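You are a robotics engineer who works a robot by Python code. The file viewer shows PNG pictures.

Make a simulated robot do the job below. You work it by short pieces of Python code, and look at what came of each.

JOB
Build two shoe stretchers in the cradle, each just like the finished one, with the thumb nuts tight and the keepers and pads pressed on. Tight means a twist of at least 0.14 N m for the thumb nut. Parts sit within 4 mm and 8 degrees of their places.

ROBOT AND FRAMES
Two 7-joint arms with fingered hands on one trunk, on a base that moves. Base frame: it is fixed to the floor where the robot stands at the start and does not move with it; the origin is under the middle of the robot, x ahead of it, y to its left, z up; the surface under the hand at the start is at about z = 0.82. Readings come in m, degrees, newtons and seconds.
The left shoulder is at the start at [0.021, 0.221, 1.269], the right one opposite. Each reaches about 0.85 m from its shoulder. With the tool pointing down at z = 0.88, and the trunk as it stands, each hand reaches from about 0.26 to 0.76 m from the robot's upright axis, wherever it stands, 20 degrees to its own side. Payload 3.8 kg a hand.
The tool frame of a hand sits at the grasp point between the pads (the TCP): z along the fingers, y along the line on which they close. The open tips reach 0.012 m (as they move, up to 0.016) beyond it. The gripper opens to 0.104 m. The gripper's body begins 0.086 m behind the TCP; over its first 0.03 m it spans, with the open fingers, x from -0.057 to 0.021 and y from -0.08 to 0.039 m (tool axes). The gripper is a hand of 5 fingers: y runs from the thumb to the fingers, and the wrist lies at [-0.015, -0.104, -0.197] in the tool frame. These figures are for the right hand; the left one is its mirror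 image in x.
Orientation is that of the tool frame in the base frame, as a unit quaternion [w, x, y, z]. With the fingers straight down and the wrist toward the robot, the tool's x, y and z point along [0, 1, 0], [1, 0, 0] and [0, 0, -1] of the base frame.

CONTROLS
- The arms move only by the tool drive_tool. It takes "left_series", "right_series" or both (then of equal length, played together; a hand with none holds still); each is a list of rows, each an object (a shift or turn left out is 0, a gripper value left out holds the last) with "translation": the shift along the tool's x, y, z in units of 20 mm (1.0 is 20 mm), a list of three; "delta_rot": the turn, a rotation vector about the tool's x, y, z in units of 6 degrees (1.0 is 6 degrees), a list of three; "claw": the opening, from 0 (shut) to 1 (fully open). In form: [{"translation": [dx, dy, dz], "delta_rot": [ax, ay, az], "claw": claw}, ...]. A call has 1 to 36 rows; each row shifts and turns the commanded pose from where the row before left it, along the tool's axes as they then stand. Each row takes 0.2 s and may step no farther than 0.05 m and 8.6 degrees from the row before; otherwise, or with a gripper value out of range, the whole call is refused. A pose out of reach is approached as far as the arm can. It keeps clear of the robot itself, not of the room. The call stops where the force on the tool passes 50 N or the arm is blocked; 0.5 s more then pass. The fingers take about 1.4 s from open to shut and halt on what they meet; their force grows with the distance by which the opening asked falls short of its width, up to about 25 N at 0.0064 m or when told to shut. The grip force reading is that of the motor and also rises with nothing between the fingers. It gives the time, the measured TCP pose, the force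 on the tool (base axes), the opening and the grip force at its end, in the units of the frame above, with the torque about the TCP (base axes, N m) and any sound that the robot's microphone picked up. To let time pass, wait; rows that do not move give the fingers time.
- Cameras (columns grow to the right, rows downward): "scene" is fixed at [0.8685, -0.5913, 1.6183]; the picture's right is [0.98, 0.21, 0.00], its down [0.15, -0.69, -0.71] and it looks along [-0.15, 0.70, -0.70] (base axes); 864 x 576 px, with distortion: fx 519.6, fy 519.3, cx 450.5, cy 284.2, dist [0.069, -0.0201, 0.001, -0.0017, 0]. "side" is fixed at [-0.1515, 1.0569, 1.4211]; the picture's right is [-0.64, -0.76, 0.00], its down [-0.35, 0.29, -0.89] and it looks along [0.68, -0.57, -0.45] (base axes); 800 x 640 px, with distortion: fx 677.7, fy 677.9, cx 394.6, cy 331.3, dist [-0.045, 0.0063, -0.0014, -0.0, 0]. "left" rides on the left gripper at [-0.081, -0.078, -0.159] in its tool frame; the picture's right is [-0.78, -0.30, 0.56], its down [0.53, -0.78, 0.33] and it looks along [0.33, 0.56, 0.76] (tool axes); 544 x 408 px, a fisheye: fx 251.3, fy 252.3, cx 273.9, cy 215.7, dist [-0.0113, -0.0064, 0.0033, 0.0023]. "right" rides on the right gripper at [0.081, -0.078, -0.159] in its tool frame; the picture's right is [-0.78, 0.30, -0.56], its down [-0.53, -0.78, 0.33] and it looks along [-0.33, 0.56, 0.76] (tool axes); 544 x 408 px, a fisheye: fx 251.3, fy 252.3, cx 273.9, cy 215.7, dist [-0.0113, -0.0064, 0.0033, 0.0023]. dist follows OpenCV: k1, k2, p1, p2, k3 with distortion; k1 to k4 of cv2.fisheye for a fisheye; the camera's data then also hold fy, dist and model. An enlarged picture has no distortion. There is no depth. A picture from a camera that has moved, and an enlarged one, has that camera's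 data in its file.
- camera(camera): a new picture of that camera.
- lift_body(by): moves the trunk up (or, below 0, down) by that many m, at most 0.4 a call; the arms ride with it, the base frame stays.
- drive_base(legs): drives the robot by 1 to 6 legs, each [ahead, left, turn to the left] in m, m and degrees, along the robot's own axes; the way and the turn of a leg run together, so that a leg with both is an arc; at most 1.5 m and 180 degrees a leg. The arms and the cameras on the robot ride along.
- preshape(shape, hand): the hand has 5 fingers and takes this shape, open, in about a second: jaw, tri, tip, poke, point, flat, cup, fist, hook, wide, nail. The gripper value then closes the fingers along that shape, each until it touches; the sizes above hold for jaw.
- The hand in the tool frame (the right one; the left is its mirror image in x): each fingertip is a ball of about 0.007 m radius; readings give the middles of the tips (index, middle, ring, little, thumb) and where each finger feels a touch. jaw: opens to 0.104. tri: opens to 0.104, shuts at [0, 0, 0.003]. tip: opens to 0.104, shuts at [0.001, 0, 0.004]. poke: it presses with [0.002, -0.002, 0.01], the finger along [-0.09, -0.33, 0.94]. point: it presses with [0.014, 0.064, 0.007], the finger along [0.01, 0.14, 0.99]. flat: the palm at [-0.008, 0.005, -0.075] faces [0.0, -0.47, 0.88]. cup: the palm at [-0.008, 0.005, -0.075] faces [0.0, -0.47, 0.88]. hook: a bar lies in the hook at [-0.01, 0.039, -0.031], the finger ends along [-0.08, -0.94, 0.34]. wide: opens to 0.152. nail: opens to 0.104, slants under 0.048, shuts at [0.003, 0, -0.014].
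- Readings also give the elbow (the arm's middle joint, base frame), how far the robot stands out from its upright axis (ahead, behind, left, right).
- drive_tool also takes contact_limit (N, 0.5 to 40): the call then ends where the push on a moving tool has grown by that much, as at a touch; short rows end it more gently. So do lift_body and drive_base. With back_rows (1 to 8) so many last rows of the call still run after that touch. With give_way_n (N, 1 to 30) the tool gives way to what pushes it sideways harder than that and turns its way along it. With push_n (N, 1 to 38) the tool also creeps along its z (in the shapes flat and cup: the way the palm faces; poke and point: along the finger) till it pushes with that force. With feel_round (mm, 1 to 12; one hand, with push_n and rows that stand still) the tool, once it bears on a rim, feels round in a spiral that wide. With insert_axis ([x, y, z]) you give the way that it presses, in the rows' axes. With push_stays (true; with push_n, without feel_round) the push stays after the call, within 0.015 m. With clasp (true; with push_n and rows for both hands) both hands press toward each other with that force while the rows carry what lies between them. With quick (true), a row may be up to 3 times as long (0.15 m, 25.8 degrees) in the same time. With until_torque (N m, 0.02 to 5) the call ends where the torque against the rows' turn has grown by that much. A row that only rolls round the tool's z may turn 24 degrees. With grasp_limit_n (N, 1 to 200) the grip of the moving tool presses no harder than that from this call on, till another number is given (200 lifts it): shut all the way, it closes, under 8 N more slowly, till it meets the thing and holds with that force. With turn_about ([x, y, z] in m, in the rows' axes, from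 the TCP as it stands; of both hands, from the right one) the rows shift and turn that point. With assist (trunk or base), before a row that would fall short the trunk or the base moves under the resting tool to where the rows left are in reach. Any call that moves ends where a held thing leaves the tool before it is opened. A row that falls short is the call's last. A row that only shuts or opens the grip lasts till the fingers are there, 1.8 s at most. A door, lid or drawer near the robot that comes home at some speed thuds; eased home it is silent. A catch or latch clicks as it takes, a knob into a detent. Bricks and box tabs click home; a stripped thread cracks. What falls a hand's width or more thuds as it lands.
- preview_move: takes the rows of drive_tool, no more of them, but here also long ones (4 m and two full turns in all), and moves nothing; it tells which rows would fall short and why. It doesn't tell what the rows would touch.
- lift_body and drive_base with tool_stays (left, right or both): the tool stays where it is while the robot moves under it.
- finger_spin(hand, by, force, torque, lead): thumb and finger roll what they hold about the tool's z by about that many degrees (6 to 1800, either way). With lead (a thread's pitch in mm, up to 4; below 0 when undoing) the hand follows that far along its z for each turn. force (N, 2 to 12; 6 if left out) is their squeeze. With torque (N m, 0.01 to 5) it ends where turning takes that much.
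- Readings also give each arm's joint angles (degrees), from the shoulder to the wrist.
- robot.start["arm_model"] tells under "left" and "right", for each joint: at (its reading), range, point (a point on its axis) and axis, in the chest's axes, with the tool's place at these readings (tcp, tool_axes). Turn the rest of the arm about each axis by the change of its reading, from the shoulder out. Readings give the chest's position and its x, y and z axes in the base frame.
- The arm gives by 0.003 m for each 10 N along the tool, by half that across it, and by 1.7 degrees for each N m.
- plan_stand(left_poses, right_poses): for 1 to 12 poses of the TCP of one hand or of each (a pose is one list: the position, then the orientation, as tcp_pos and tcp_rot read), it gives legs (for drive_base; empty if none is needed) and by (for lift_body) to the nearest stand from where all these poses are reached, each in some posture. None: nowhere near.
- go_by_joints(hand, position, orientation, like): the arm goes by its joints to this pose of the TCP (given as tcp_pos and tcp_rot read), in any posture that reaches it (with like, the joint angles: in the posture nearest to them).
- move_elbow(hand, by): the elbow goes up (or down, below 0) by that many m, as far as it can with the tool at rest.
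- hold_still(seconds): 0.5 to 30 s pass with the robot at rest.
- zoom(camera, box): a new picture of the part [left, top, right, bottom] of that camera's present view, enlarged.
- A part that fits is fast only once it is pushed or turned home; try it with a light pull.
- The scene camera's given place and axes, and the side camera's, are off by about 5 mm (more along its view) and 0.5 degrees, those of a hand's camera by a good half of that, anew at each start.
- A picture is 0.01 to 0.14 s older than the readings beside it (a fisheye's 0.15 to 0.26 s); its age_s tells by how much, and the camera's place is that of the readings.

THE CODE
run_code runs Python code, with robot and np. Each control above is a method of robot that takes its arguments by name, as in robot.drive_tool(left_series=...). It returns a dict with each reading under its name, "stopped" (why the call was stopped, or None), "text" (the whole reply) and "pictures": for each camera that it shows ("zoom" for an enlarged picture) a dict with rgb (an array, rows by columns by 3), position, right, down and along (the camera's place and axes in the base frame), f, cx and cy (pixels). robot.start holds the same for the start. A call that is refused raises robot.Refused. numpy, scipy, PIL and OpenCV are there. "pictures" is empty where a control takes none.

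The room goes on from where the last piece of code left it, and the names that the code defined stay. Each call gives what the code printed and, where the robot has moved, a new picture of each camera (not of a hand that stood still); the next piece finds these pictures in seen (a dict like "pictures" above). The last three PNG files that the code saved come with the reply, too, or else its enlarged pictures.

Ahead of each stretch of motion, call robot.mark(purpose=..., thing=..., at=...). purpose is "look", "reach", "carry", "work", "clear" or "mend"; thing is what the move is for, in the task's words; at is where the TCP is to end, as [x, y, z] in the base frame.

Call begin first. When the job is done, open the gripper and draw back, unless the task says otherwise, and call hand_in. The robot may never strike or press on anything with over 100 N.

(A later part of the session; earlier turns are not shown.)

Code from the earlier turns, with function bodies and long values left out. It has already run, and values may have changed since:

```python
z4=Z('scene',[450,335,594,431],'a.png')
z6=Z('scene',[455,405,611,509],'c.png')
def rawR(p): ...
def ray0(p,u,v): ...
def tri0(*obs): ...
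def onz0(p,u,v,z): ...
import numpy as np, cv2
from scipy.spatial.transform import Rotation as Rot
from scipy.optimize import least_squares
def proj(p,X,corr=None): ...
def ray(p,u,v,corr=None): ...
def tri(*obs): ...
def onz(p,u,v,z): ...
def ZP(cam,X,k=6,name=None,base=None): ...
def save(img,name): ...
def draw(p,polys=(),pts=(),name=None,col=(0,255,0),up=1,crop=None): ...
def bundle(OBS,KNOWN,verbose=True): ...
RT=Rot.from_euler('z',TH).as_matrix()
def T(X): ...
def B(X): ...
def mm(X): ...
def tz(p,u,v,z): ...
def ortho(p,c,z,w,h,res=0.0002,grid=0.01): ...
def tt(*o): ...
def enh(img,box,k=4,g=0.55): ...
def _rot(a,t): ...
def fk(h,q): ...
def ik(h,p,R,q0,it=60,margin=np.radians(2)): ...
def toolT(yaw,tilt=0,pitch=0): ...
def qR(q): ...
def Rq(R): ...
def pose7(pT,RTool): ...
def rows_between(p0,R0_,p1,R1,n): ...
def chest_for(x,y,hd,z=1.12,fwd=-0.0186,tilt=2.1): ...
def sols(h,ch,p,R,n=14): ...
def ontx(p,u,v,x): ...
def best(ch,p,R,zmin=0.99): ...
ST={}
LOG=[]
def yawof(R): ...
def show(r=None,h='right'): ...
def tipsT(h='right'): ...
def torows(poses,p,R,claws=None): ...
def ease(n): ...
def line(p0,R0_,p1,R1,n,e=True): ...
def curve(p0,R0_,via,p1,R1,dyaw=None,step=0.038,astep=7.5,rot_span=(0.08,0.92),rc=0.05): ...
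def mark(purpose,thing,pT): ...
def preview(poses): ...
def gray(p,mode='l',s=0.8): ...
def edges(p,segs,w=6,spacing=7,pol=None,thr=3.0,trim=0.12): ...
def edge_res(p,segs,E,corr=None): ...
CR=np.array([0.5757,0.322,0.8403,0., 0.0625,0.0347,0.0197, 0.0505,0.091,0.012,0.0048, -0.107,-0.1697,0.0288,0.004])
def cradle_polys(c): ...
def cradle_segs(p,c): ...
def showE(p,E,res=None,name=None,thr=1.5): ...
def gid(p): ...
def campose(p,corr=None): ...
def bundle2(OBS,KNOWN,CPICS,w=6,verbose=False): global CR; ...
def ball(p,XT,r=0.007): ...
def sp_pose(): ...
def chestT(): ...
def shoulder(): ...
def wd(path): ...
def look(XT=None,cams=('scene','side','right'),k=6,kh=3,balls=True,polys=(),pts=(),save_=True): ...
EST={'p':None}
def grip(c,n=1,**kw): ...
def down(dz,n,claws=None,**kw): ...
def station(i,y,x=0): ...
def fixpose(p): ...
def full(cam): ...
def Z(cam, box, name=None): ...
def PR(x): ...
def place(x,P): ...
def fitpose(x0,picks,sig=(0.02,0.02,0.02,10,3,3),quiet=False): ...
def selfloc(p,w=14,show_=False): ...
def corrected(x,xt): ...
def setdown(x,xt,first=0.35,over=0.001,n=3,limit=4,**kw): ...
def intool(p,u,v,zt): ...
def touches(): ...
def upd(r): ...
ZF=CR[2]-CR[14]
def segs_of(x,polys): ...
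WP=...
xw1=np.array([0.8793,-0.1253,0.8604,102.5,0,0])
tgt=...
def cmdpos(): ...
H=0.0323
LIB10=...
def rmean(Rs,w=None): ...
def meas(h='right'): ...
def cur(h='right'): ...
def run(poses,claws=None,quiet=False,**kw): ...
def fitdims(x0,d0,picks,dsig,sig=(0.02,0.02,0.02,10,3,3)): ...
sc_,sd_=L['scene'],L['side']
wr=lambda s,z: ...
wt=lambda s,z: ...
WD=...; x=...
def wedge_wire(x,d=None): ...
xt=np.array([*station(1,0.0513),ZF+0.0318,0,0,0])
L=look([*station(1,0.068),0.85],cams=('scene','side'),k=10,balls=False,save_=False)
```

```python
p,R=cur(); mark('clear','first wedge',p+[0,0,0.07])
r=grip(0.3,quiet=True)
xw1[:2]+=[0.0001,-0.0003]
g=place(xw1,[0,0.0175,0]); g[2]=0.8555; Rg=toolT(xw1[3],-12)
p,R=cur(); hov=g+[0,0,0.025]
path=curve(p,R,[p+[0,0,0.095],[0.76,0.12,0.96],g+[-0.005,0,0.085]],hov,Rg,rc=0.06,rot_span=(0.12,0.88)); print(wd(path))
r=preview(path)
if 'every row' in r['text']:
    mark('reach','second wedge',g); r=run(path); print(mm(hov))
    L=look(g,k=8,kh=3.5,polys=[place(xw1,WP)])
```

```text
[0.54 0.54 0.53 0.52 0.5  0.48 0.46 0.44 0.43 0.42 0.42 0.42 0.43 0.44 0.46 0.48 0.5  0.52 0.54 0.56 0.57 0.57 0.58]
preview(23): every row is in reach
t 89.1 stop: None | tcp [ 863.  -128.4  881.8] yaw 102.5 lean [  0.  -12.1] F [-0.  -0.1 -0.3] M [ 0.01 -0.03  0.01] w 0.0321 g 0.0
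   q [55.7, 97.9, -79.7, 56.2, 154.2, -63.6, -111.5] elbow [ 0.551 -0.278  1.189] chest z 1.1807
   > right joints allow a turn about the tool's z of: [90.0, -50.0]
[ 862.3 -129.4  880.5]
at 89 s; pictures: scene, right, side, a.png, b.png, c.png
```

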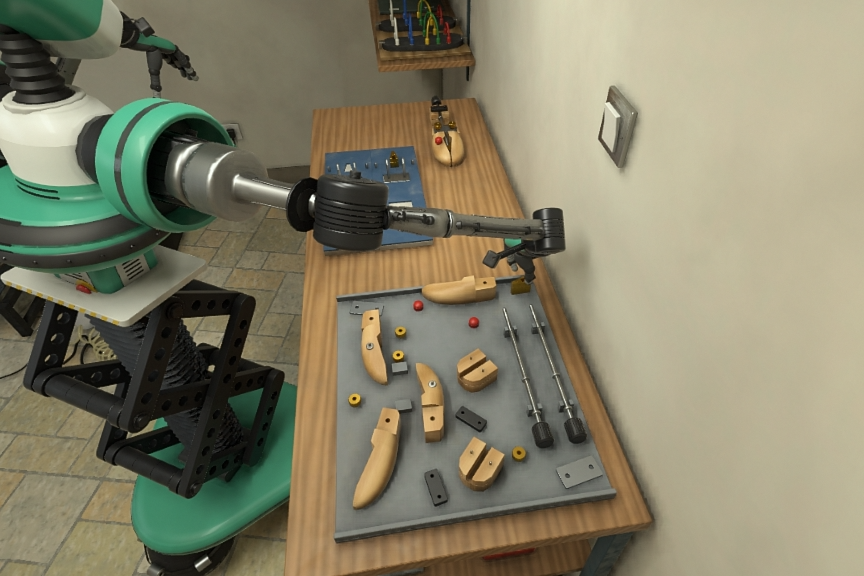

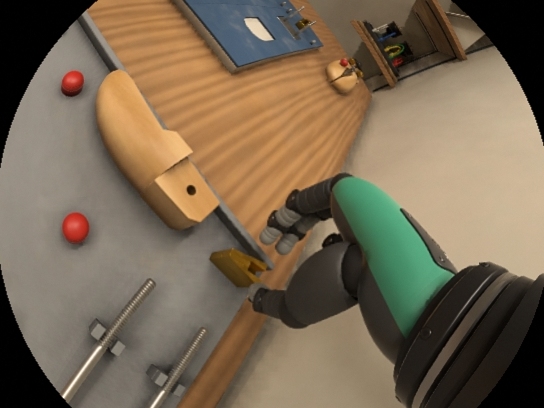

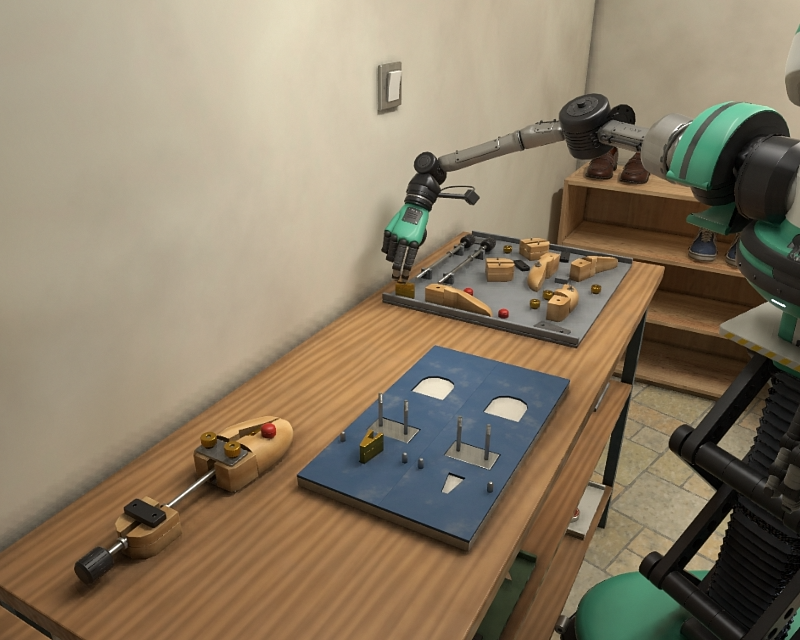

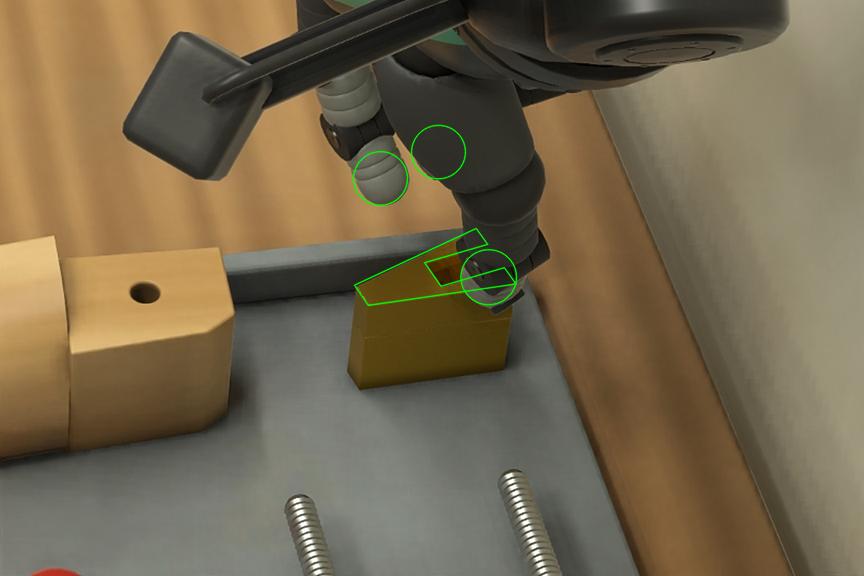

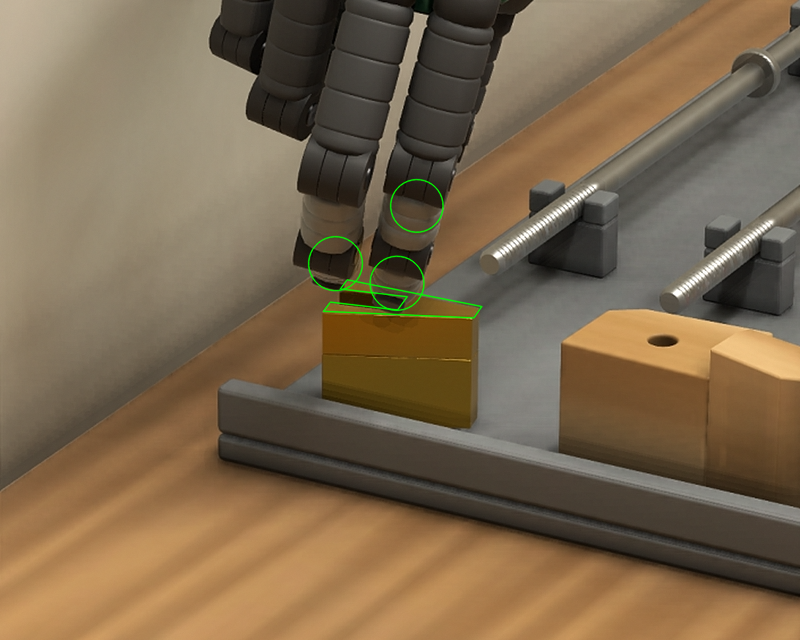

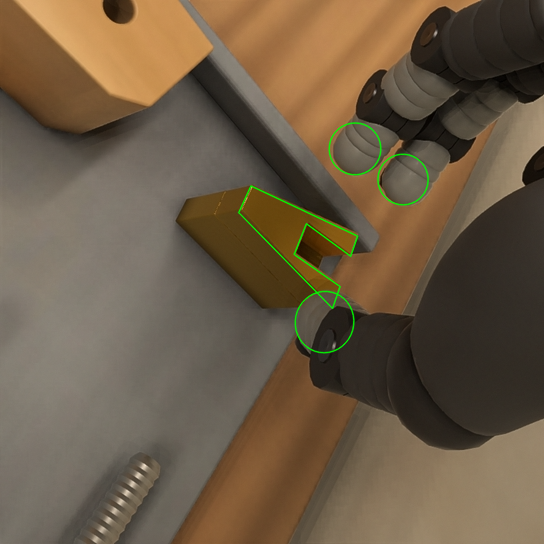

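```python
def pick(g,Rg,force,n=3,wait=3):
    p,R=cur(); r=run(line(p,R,g,Rg,n),quiet=True)
    r=grip(0,n=1+wait,grasp_limit_n=force); return r
def held(nt=3,fmin=6):
    t=ST.get('right_touch') or []
    return ST['right_grasp_force']>fmin and sum(x is not None for x in t)>=nt
def carry(via,tgt,Rt,thing,final=None,**kw):
    p,R=cur(); path=curve(p,R,via,tgt,Rt,**kw); print('wrist',wd(path).min(),wd(path).max())
    r=preview(path)
    if 'every row' not in r['text']: return None
    mark('carry',thing,tgt if final is None else final); r=run(path); print('  aim',mm(tgt)); return r
r=pick(g,Rg,12)
if held():
    tgtw=np.array([*station(0,0.0512+0.0175),0.8555+0.0082]); tgt=tgtw+[0,0,0.012]; p,R=cur()
    r=carry([p+[-0.003,0,0.085],[0.70,0.14,0.965],tgt+[0,0,0.10]],tgt,toolT(0,-12),'second wedge',tgtw,rc=0.06,step=0.036,rot_span=(0.12,0.88))
    if r: L=look(tgt-[0,0,0.012],cams=('scene','side'),k=10,balls=False)
```

```text
t 92.1 stop: None | tcp [ 862.9 -129.8  855.1] yaw 102.5 lean [  0. -12.] F [0.4 0.  0.1] M [ 0.05 -0.01 -0.06] w 0.014 g 12.2
   q [54.5, 95.4, -82.9, 53.8, 158.3, -62.0, -115.4] elbow [ 0.557 -0.273  1.177] chest z 1.1807
   > right_mean force: [-0.18, 0.02, 0.32]
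   > right_touch: [[0.0075, 0.0061, 0.0042], [-0.0105, 0.0095, 0.0033], -, -, [-0.0013, -0.0089, 0.003]]
   > right joints allow a turn about the tool's z of: [80.0, -40.0]
wrist 0.36 0.58
preview(28): every row is in reach
t 99.9 stop: None | tcp [513.5 392.3 875.5] yaw 0.0 lean [ -0.1 -12. ] F [-0.1 -0.4 -2. ] M [0.01 0.04 0.01] w 0.0134 g 12.1
   q [94.5, 12.2, -106.3, 64.3, 64.4, -97.8, 108.1] elbow [0.487 0.115 1.158] chest z 1.1785
   > right_touch: [[0.0086, 0.0049, 0.0035], [-0.0097, 0.0087, 0.0026], -, -, [0.0005, -0.0086, 0.0027]]
   > right joints allow a turn about the tool's z of: [30.0, -150.0]
  aim [513.  391.3 875.7]
at 100 s; pictures: scene, right, side, a.png, b.png
```

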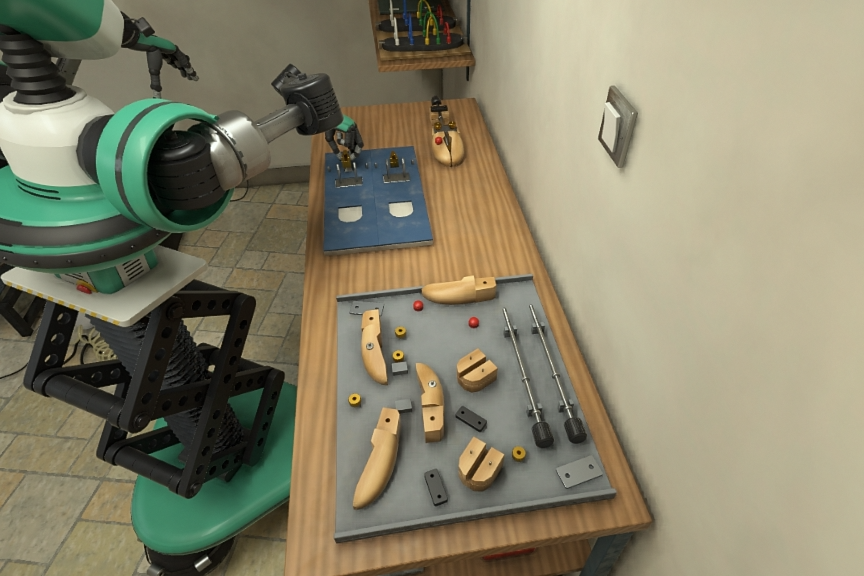

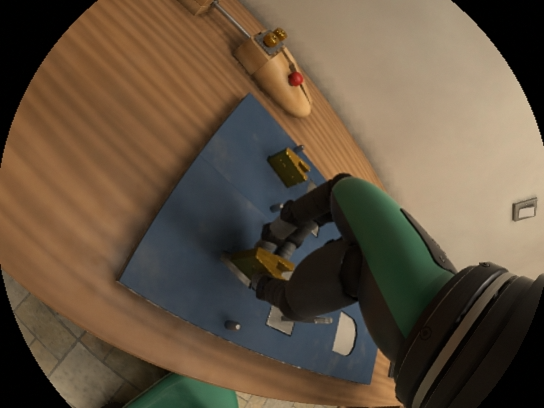

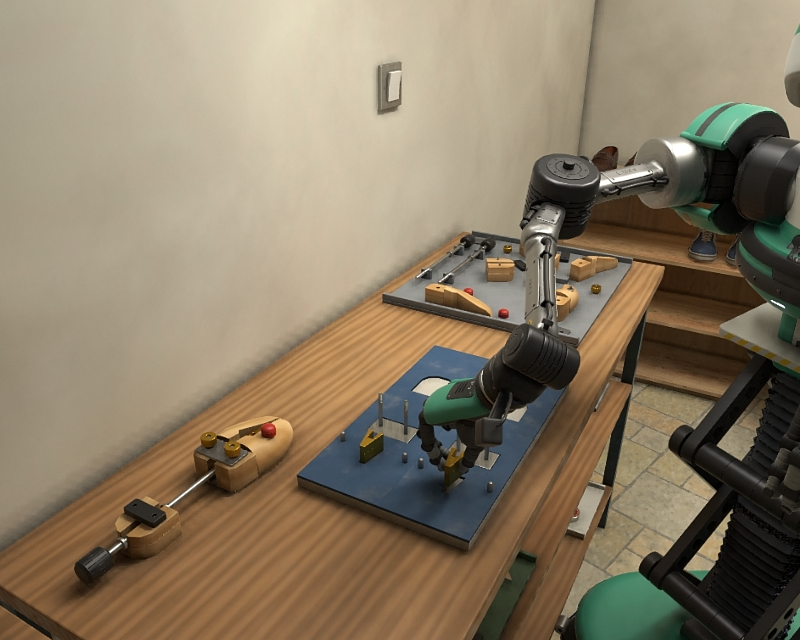

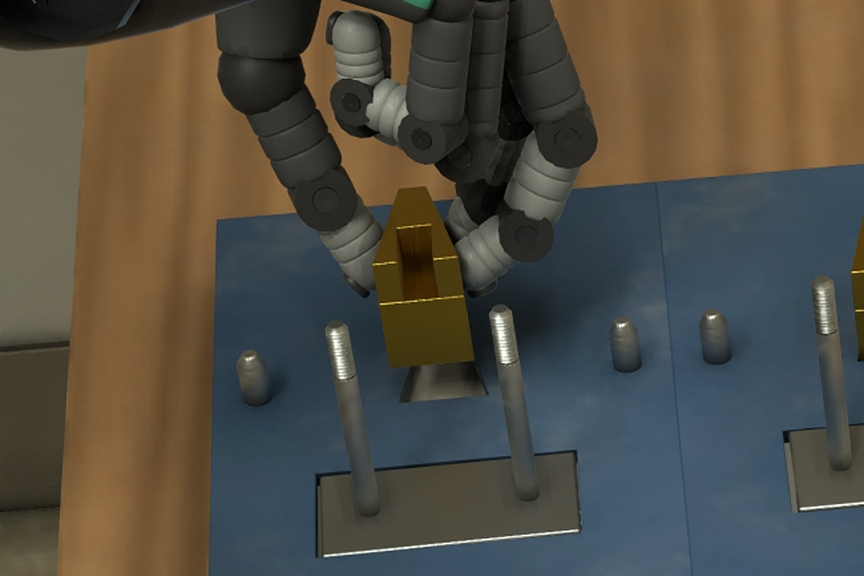

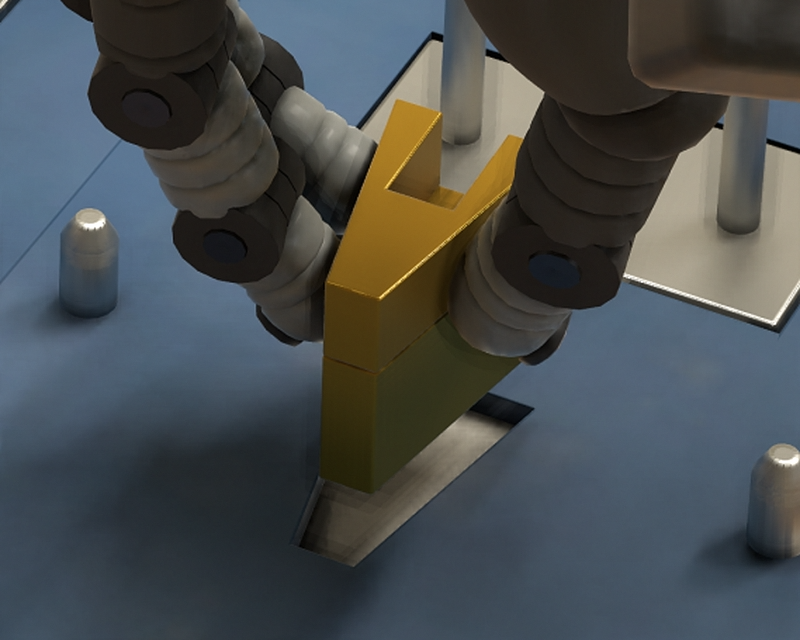

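```python
sc_,sd_=L['scene'],L['side']
x,_=fitdims([0.512,0.374,0.88,0,0,0],WD,[(sc_,wr(-1,0),373,265),(sc_,wr(1,0),458,257),(sc_,wr(-1,1),389,367),(sc_,wr(1,1),474,360),(sc_,wt(-1,0),399,188),(sc_,wt(1,0),426,187),
 (sd_,wt(-1,0),379,299),(sd_,wt(1,0),327,283),(sd_,wt(-1,1),372,494),(sd_,wt(1,1),320,478),(sd_,wr(1,0),397,99)],[0.0001]*4)
xt=np.array([*station(0,0.0513),ZF+0.0318,0,0,0])
r=setdown(x,xt,first=0.3,over=0.001,n=3,limit=3)
L=look([*station(0,0.068),0.85],cams=('scene','side'),k=10,balls=False,save_=False)
draw(L['scene'],wedge_wire(xt),name='a.png'); draw(L['side'],wedge_wire(xt),name='b.png')
hp=Z('scene',[440,335,530,505],'c.png')
```

```text
pose [511.5 373.1 883. ] [ 0.62 -0.84  0.35] dims [11.3  3.6 38.7 31.7] res [-1.  -0.3 -0.5  0.2  0.2  1.2 -0.7  0.6 -1.3  0.8 -1.3 -0.5 -0.4  0.4 -0.8 -0.7 -0.2  0.5  0.3 -1.  -1.1  0.1]
t 101.0 stop: None | tcp [515.3 392.8 860.1] yaw -0.6 lean [ -0.4 -11.2] F [ 1.1 -0.3 -0.9] M [-0.02 -0.02 -0.01] w 0.0134 g 11.7
   q [92.9, 11.8, -106.5, 63.1, 63.4, -96.5, 108.9] elbow [0.487 0.111 1.145] chest z 1.1785
   > right_touch: [[0.0082, 0.0054, 0.003], [-0.009, 0.0092, 0.0027], -, -, [0.0004, -0.0093, 0.0033]]
   > right joints allow a turn about the tool's z of: [30.0, -160.0]
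  z over target -0.3 xy [ 0.1 -1. ]
at 101 s; pictures: scene, right, side, a.png, b.png, c.png
```

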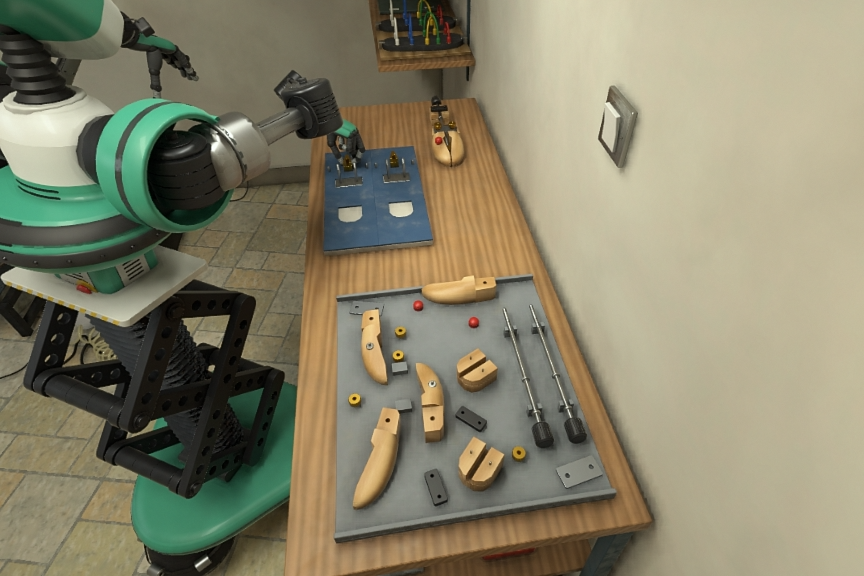

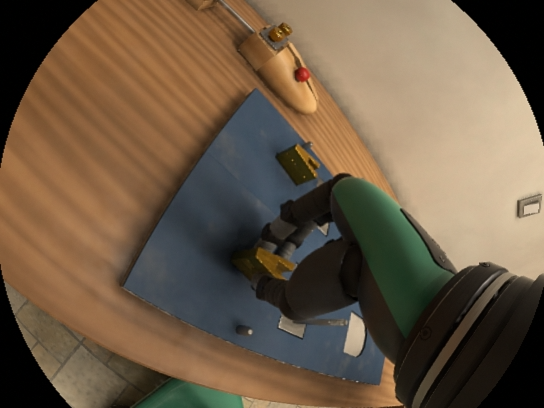

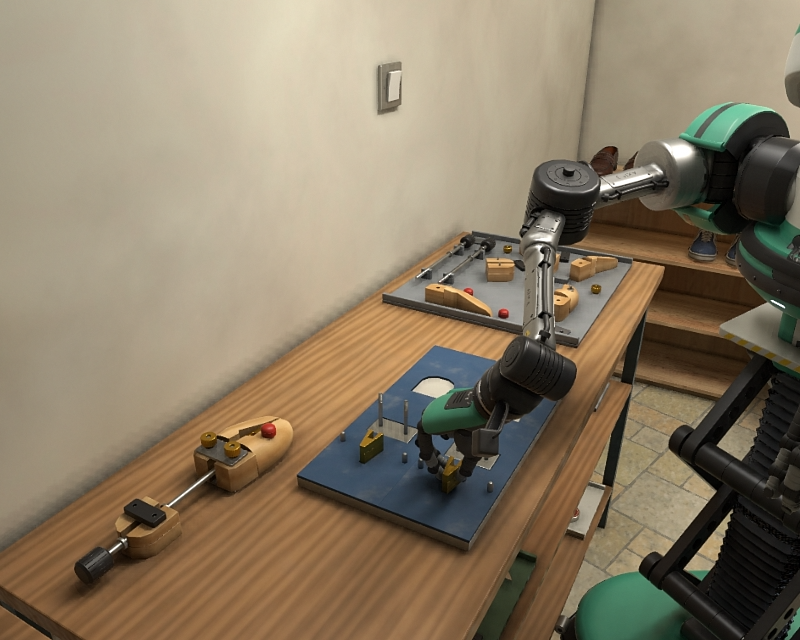

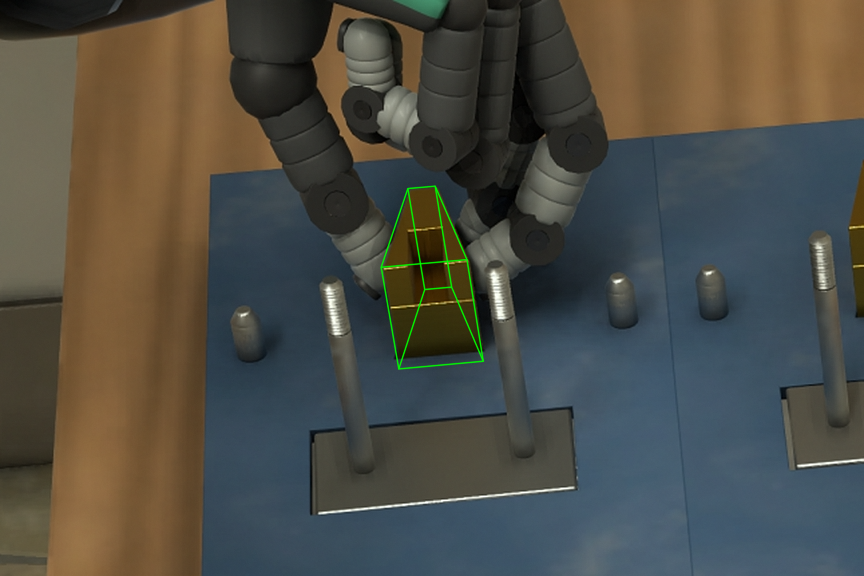

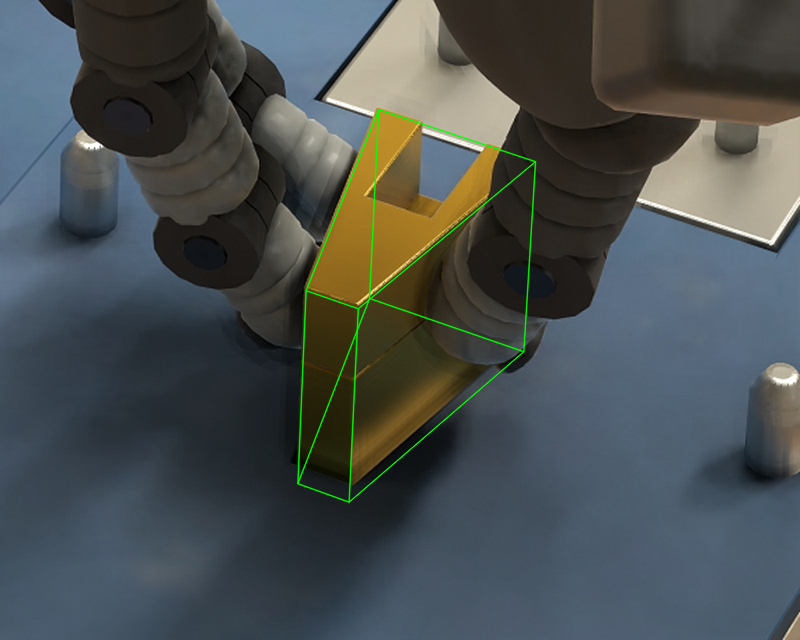

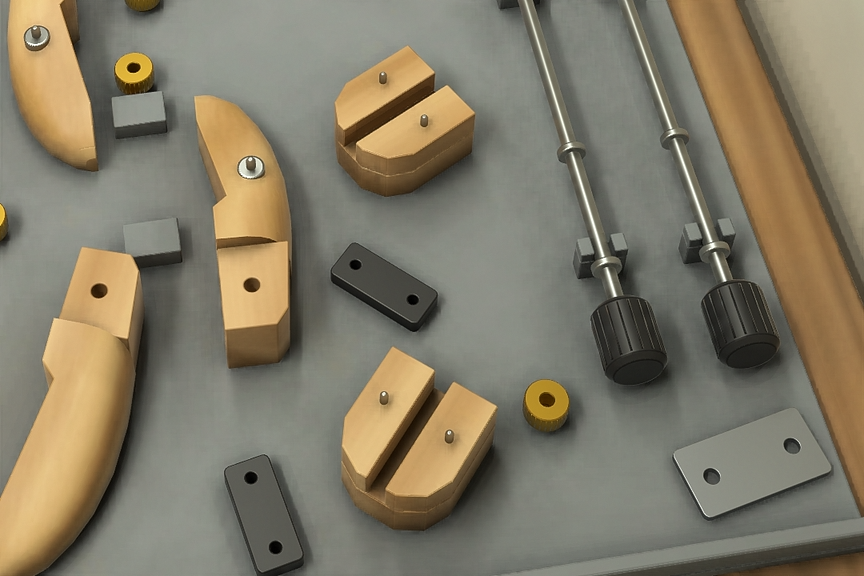

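```python
h1p=ZP('scene',B([0.73,-0.329,0.855]),10); h2p=ZP('scene',B([0.702,-0.5,0.855]),10)
save(np.hstack([ortho(h1p,[0.73,-0.329],0.8632,0.1,0.1,res=0.00015),ortho(h2p,[0.702,-0.5],0.8632,0.1,0.1,res=0.00015)]),'a.png')
save(h1p['rgb'],'b.png'); h1s=ZP('side',B([0.73,-0.329,0.855]),12,'c.png')
```

```text
at 101 s; pictures: a.png, b.png, c.png
```

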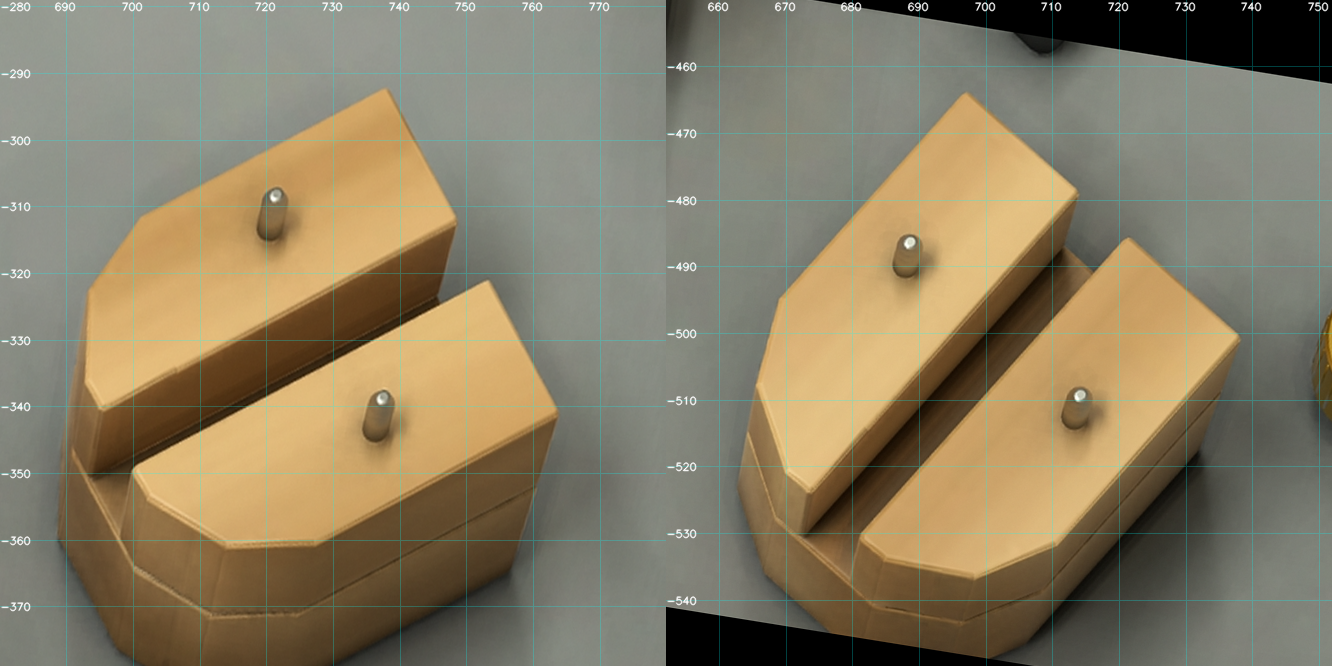

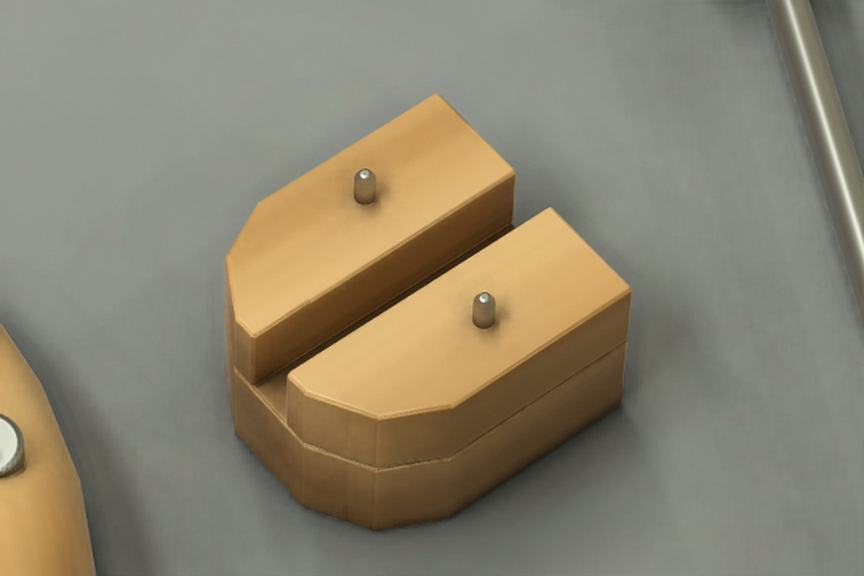

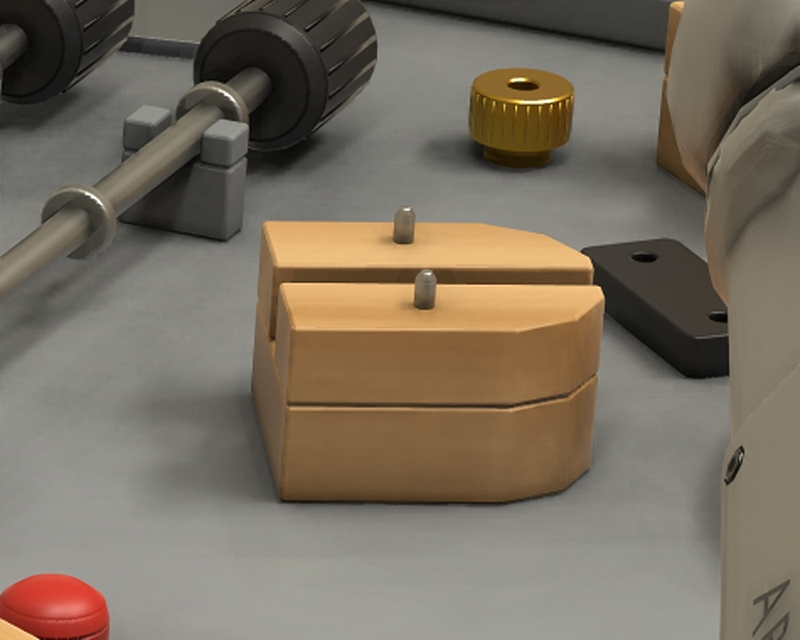

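```python
print(mm(tz(z4,174,83,0.8632)),mm(tz(h1p,437,94,0.8632)),mm(tz(hp,408,46,0.8632)))
print(mm(tz(z4,292,201,0.8632)),mm(tz(h1p,632,289,0.8632)),mm(tz(hp,476,112,0.8632)))
print('nut4',mm(tz(z6,353,265,0.844)),mm(tz(hp,547,399,0.844)))
print('keeper1',mm(tz(z4,76,465,0.837)),mm(tz(hp,355,265,0.837)))
new4=Z('scene',[450,335,594,431]); d=np.abs(new4['rgb'].astype(int)-z4['rgb'].astype(int)).sum(-1)
save(np.clip(d*2,0,255).astype(np.uint8),'a.png')
```

```text
[ 739.6 -293.3  863.2] [ 738.  -292.5  863.2] [ 738.  -292.7  863.2]
[ 765.4 -341.8  863.2] [ 763.9 -341.2  863.2] [ 764.4 -340.4  863.2]
nut4 [ 765.2 -491.5  844. ] [ 765.4 -491.4  844. ]
keeper1 [ 690.3 -403.1  837. ] [ 690.2 -403.3  837. ]
at 101 s; pictures: a.png
```

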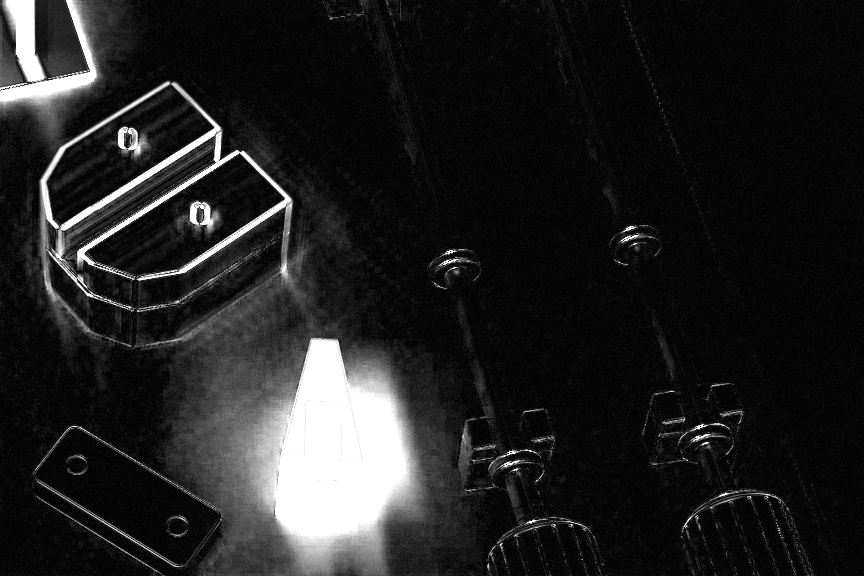

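```python
HW,HL,HH=0.0275,0.060,0.035
xh1=fitpose([0.751,-0.3165,0.8632,-62.3,0,0],[(h1p,[-HW,0,0],437,94),(h1p,[HW,0,0],632,290),(h1p,[HW,0,-HH],622,404),(h1p,[HW,-0.0415,0],455,406),(h1p,[-HW,-0.0415,0],258,203),(h1p,[HW,-0.0415,-HH],450,518),
 (h1s,[HW,0,0],262,221),(h1s,[-HW,0,0],291,331),(h1s,[-HW,0,-HH],281,500),(h1s,[-HW,-0.0415,-HH],508,502),(h1s,[-HW,-0.0415,0],517,331)])
for a_,b_ in [((365,173),(426,272)),((485,296),(405,208))]:
    X=T(tri((h1p,*a_),(h1s,*b_))[0]); print(mm(X),mm((X-xh1[:3])@PR(xh1)))
HTOP=[np.array([[s*0.005,0,0],[s*HW,0,0],[s*HW,-0.0415,0],[s*0.0215,-0.0535,0],[s*0.0095,-HL,0],[s*0.005,-HL,0],[s*0.005,0,0]]) for s in(-1,1)]
def heel_wire(x):
    return [B(place(x,P)) for P in HTOP+[P[1:5]-[0,0,HH] for P in HTOP]+[np.array([[-HW,0,-HH],[HW,0,-HH]])]]
draw(h1p,heel_wire(xh1),name='a.png')
xh2=np.array([0.7175,-0.4822,0.8632,-41.9,0,0]); draw(h2p,heel_wire(xh2),name='b.png')
```

```text
pose [ 751.1 -317.1  863.4] [-61.83  -0.47  -0.56] res [ 1.2  1.3  1.4 -2.2  0.1 -1.3 -0.9 -1.3  3.1  1.6 -2.7  0.8  1.3  1.   3.3 -1.1  2.6  2.1 -4.5  0.  -0.4 -1.2]
[ 720.5 -313.8  870.9] [-17.3 -25.5   7.4]
[ 736.4 -343.8  870.9] [ 16.6 -25.7   7.1]
at 101 s; pictures: a.png, b.png
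```

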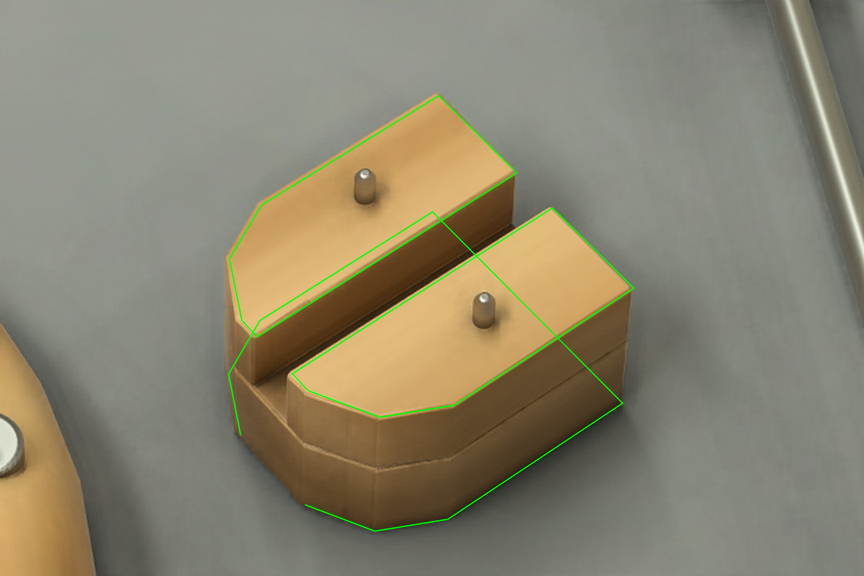

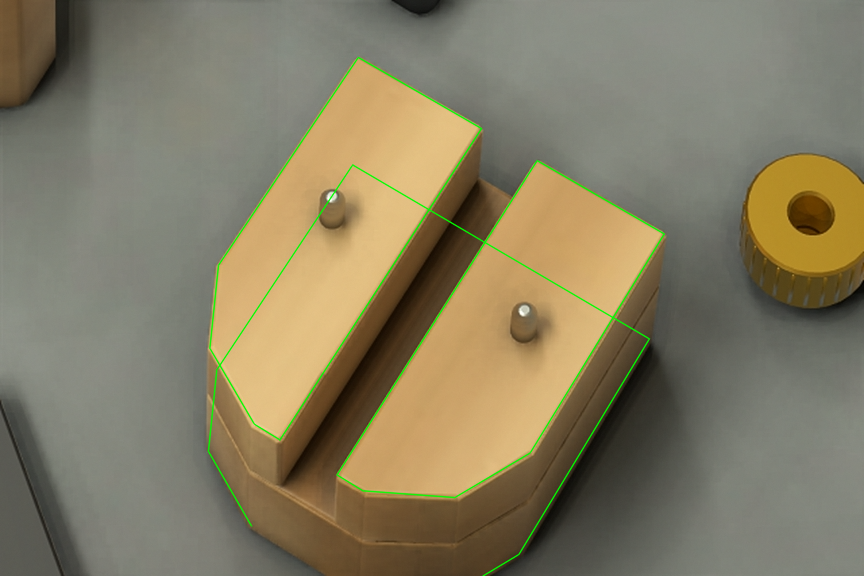

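```python
def reach(via,g,Rg,hov,claw,thing,clear=None,c0=None,span=(0.2,0.8),**kw):
    p,R=cur(); path=curve(p,R,via,g+[0,0,hov],Rg,**kw); print('wrist',wd(path).min(),wd(path).max())
    r=preview(path)
    if 'every row' not in r['text']: return None
    c0=ST['right_gripper_width']/0.104 if c0 is None else c0; n=len(path)
    cl=[c0+(claw-c0)*np.clip(((i+1)/n-span[0])/(span[1]-span[0]),0,1) for i in range(n)]
    mark('reach',thing,g); r=run(path,claws=cl); print('  aim',mm(g+[0,0,hov])); return r
p,R=cur(); mark('clear','second wedge',p+[0,0,0.07])
r=grip(0.3,quiet=True)
g=place(xh1,[0,-0.027,0]); g[2]=0.8545; Rg=toolT(-62.0); p,R=cur()
r=reach([p+[0,0,0.095],[0.66,0.16,0.96],[0.75,-0.08,0.96],g+[0,0,0.095]],g,Rg,0.032,0.69,'first heel',c0=0.3,rc=0.07,rot_span=(0.3,0.9))
if r: L=look(g,k=8,kh=3,polys=[place(xh1,P) for P in HTOP])
```

```text
wrist 0.36 0.56
preview(31): every row is in reach
t 109.5 stop: None | tcp [ 725.8 -330.4  886.3] yaw -62.0 lean [-0.  0.] F [-0.1  0.1 -0.7] M [-0.02  0.02 -0.04] w 0.0732 g 0.1
   q [107.2, 140.5, -108.1, 113.8, 40.9, -88.0, 98.5] elbow [ 0.375 -0.402  1.128] chest z 1.1788
   > right joints allow a turn about the tool's z of: [90.0, -60.0]
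  aim [ 727.3 -329.8  886.5]
at 110 s; pictures: scene, right, side, a.png, b.png, c.png
```

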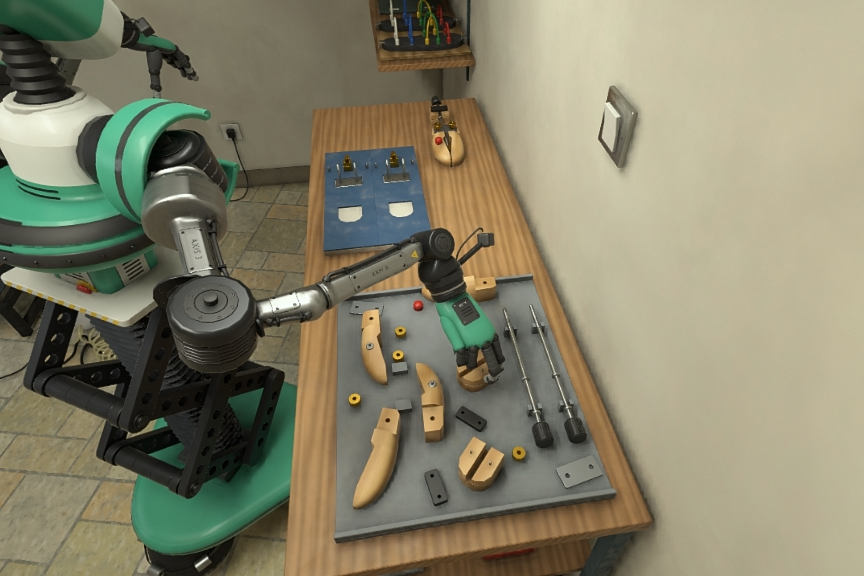

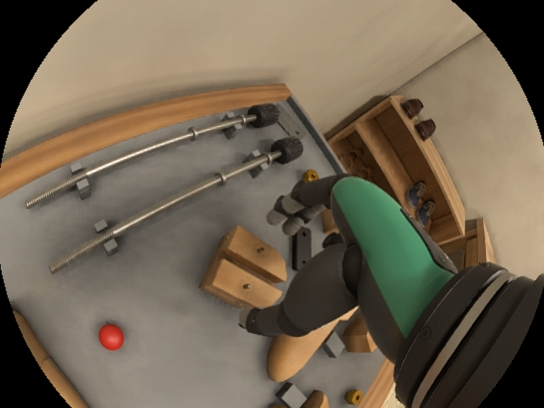

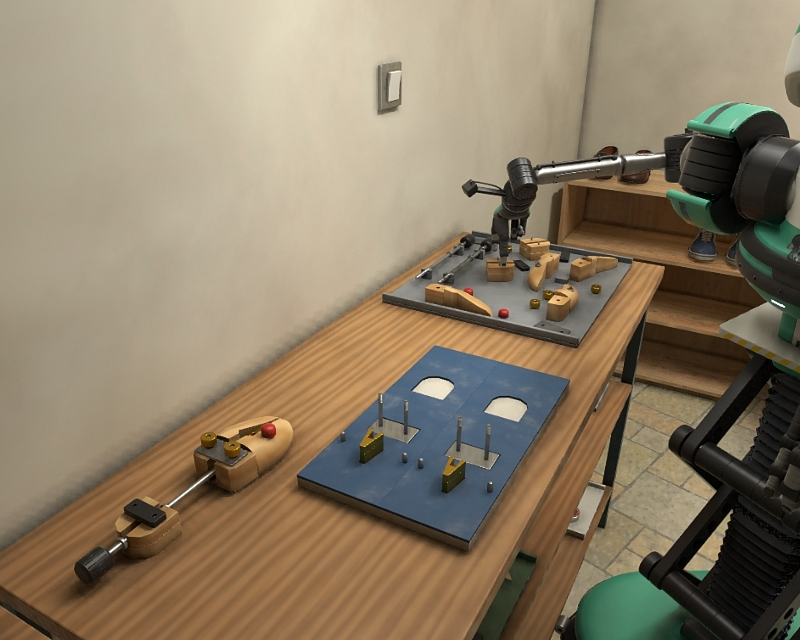

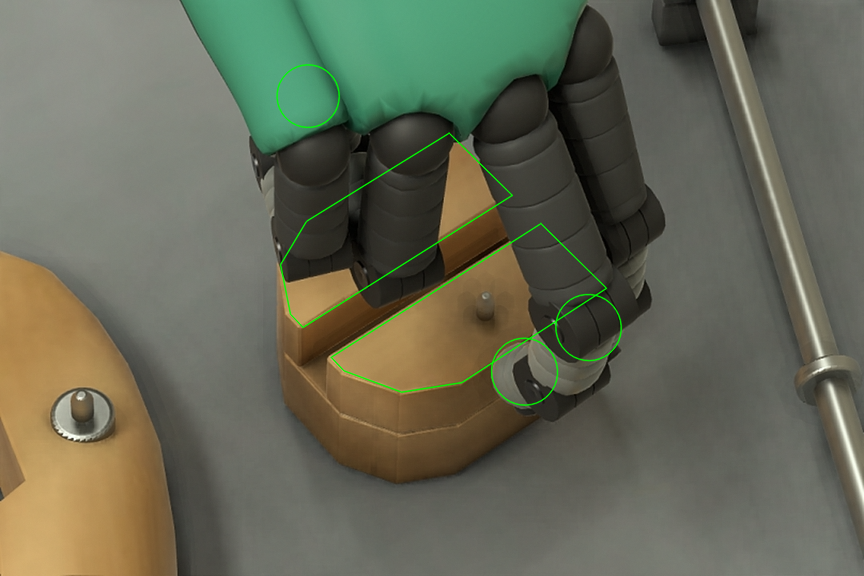

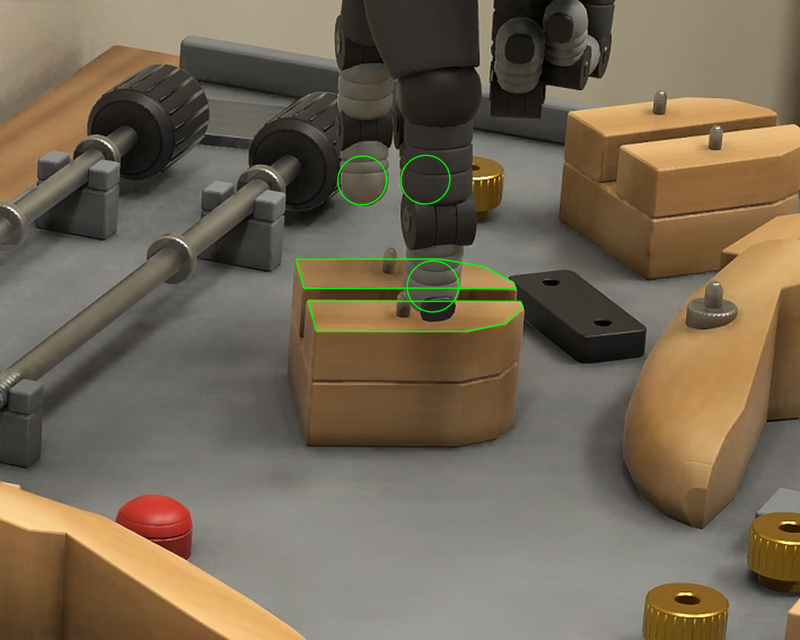

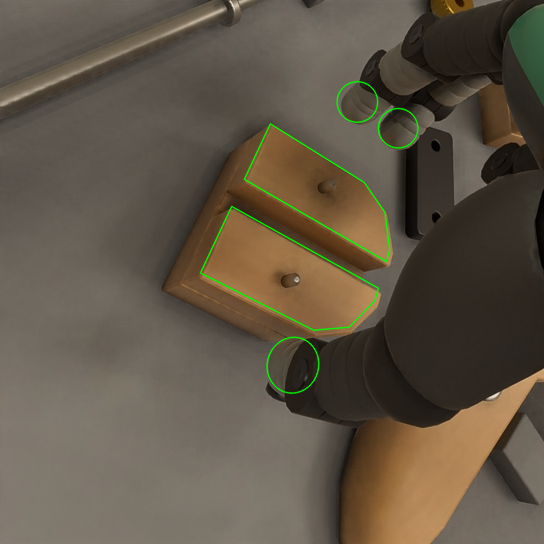

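```python
r=pick(g,Rg,14,n=4)
if held():
    YH=CR[11]-0.0012
    fin=np.array([*station(1,YH-0.027),0.8545+0.0082]); tgt=fin+[0,0,0.013]; p,R=cur()
    r=carry([p+[0,0,0.085],[0.73,-0.03,0.95],tgt+[0,0,0.06]],tgt,toolT(0),'first heel',fin,rc=0.07,step=0.036,rot_span=(0.12,0.88))
    if r: L=look(tgt-[0,0,0.008],k=9,kh=3,balls=False)
```

```text
t 112.9 stop: None | tcp [ 726.9 -329.4  853.6] yaw -62.0 lean [-0. -0.] F [-0.6  0.4 -0.5] M [ 0.01 -0.   -0.01] w 0.05 g 14.3
   q [104.0, 138.0, -112.9, 111.4, 40.8, -82.5, 103.7] elbow [ 0.387 -0.399  1.136] chest z 1.1784
   > right_mean force: [0.08, -0.07, -0.09]
   > right_touch: [[0.0079, 0.0262, 0.0038], [-0.0091, 0.0256, 0.0039], -, -, [-0.001, -0.0306, 0.0027]]
   > right joints allow a turn about the tool's z of: [90.0, -60.0]
wrist 0.34 0.4
preview(23): every row is in reach
t 118.0 stop: None | tcp [639.5 187.1 875.6] yaw -0.0 lean [ 0.  -0.1] F [-0.1  0.5 -0.8] M [-0.   -0.01 -0.01] w 0.0481 g 13.8
   q [92.6, 67.4, -103.7, 114.5, 46.4, -87.9, 112.1] elbow [ 0.596 -0.137  1.16 ] chest z 1.1813
   > right_touch: [[0.0091, 0.0256, 0.0045], [-0.0089, 0.0258, 0.0034], -, -, [-0.0007, -0.031, 0.0027]]
   > right joints allow a turn about the tool's z of: [80.0, -250.0]
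  aim [638.2 186.8 875.7]
at 118 s; pictures: scene, right, side, a.png, b.png, c.png
```

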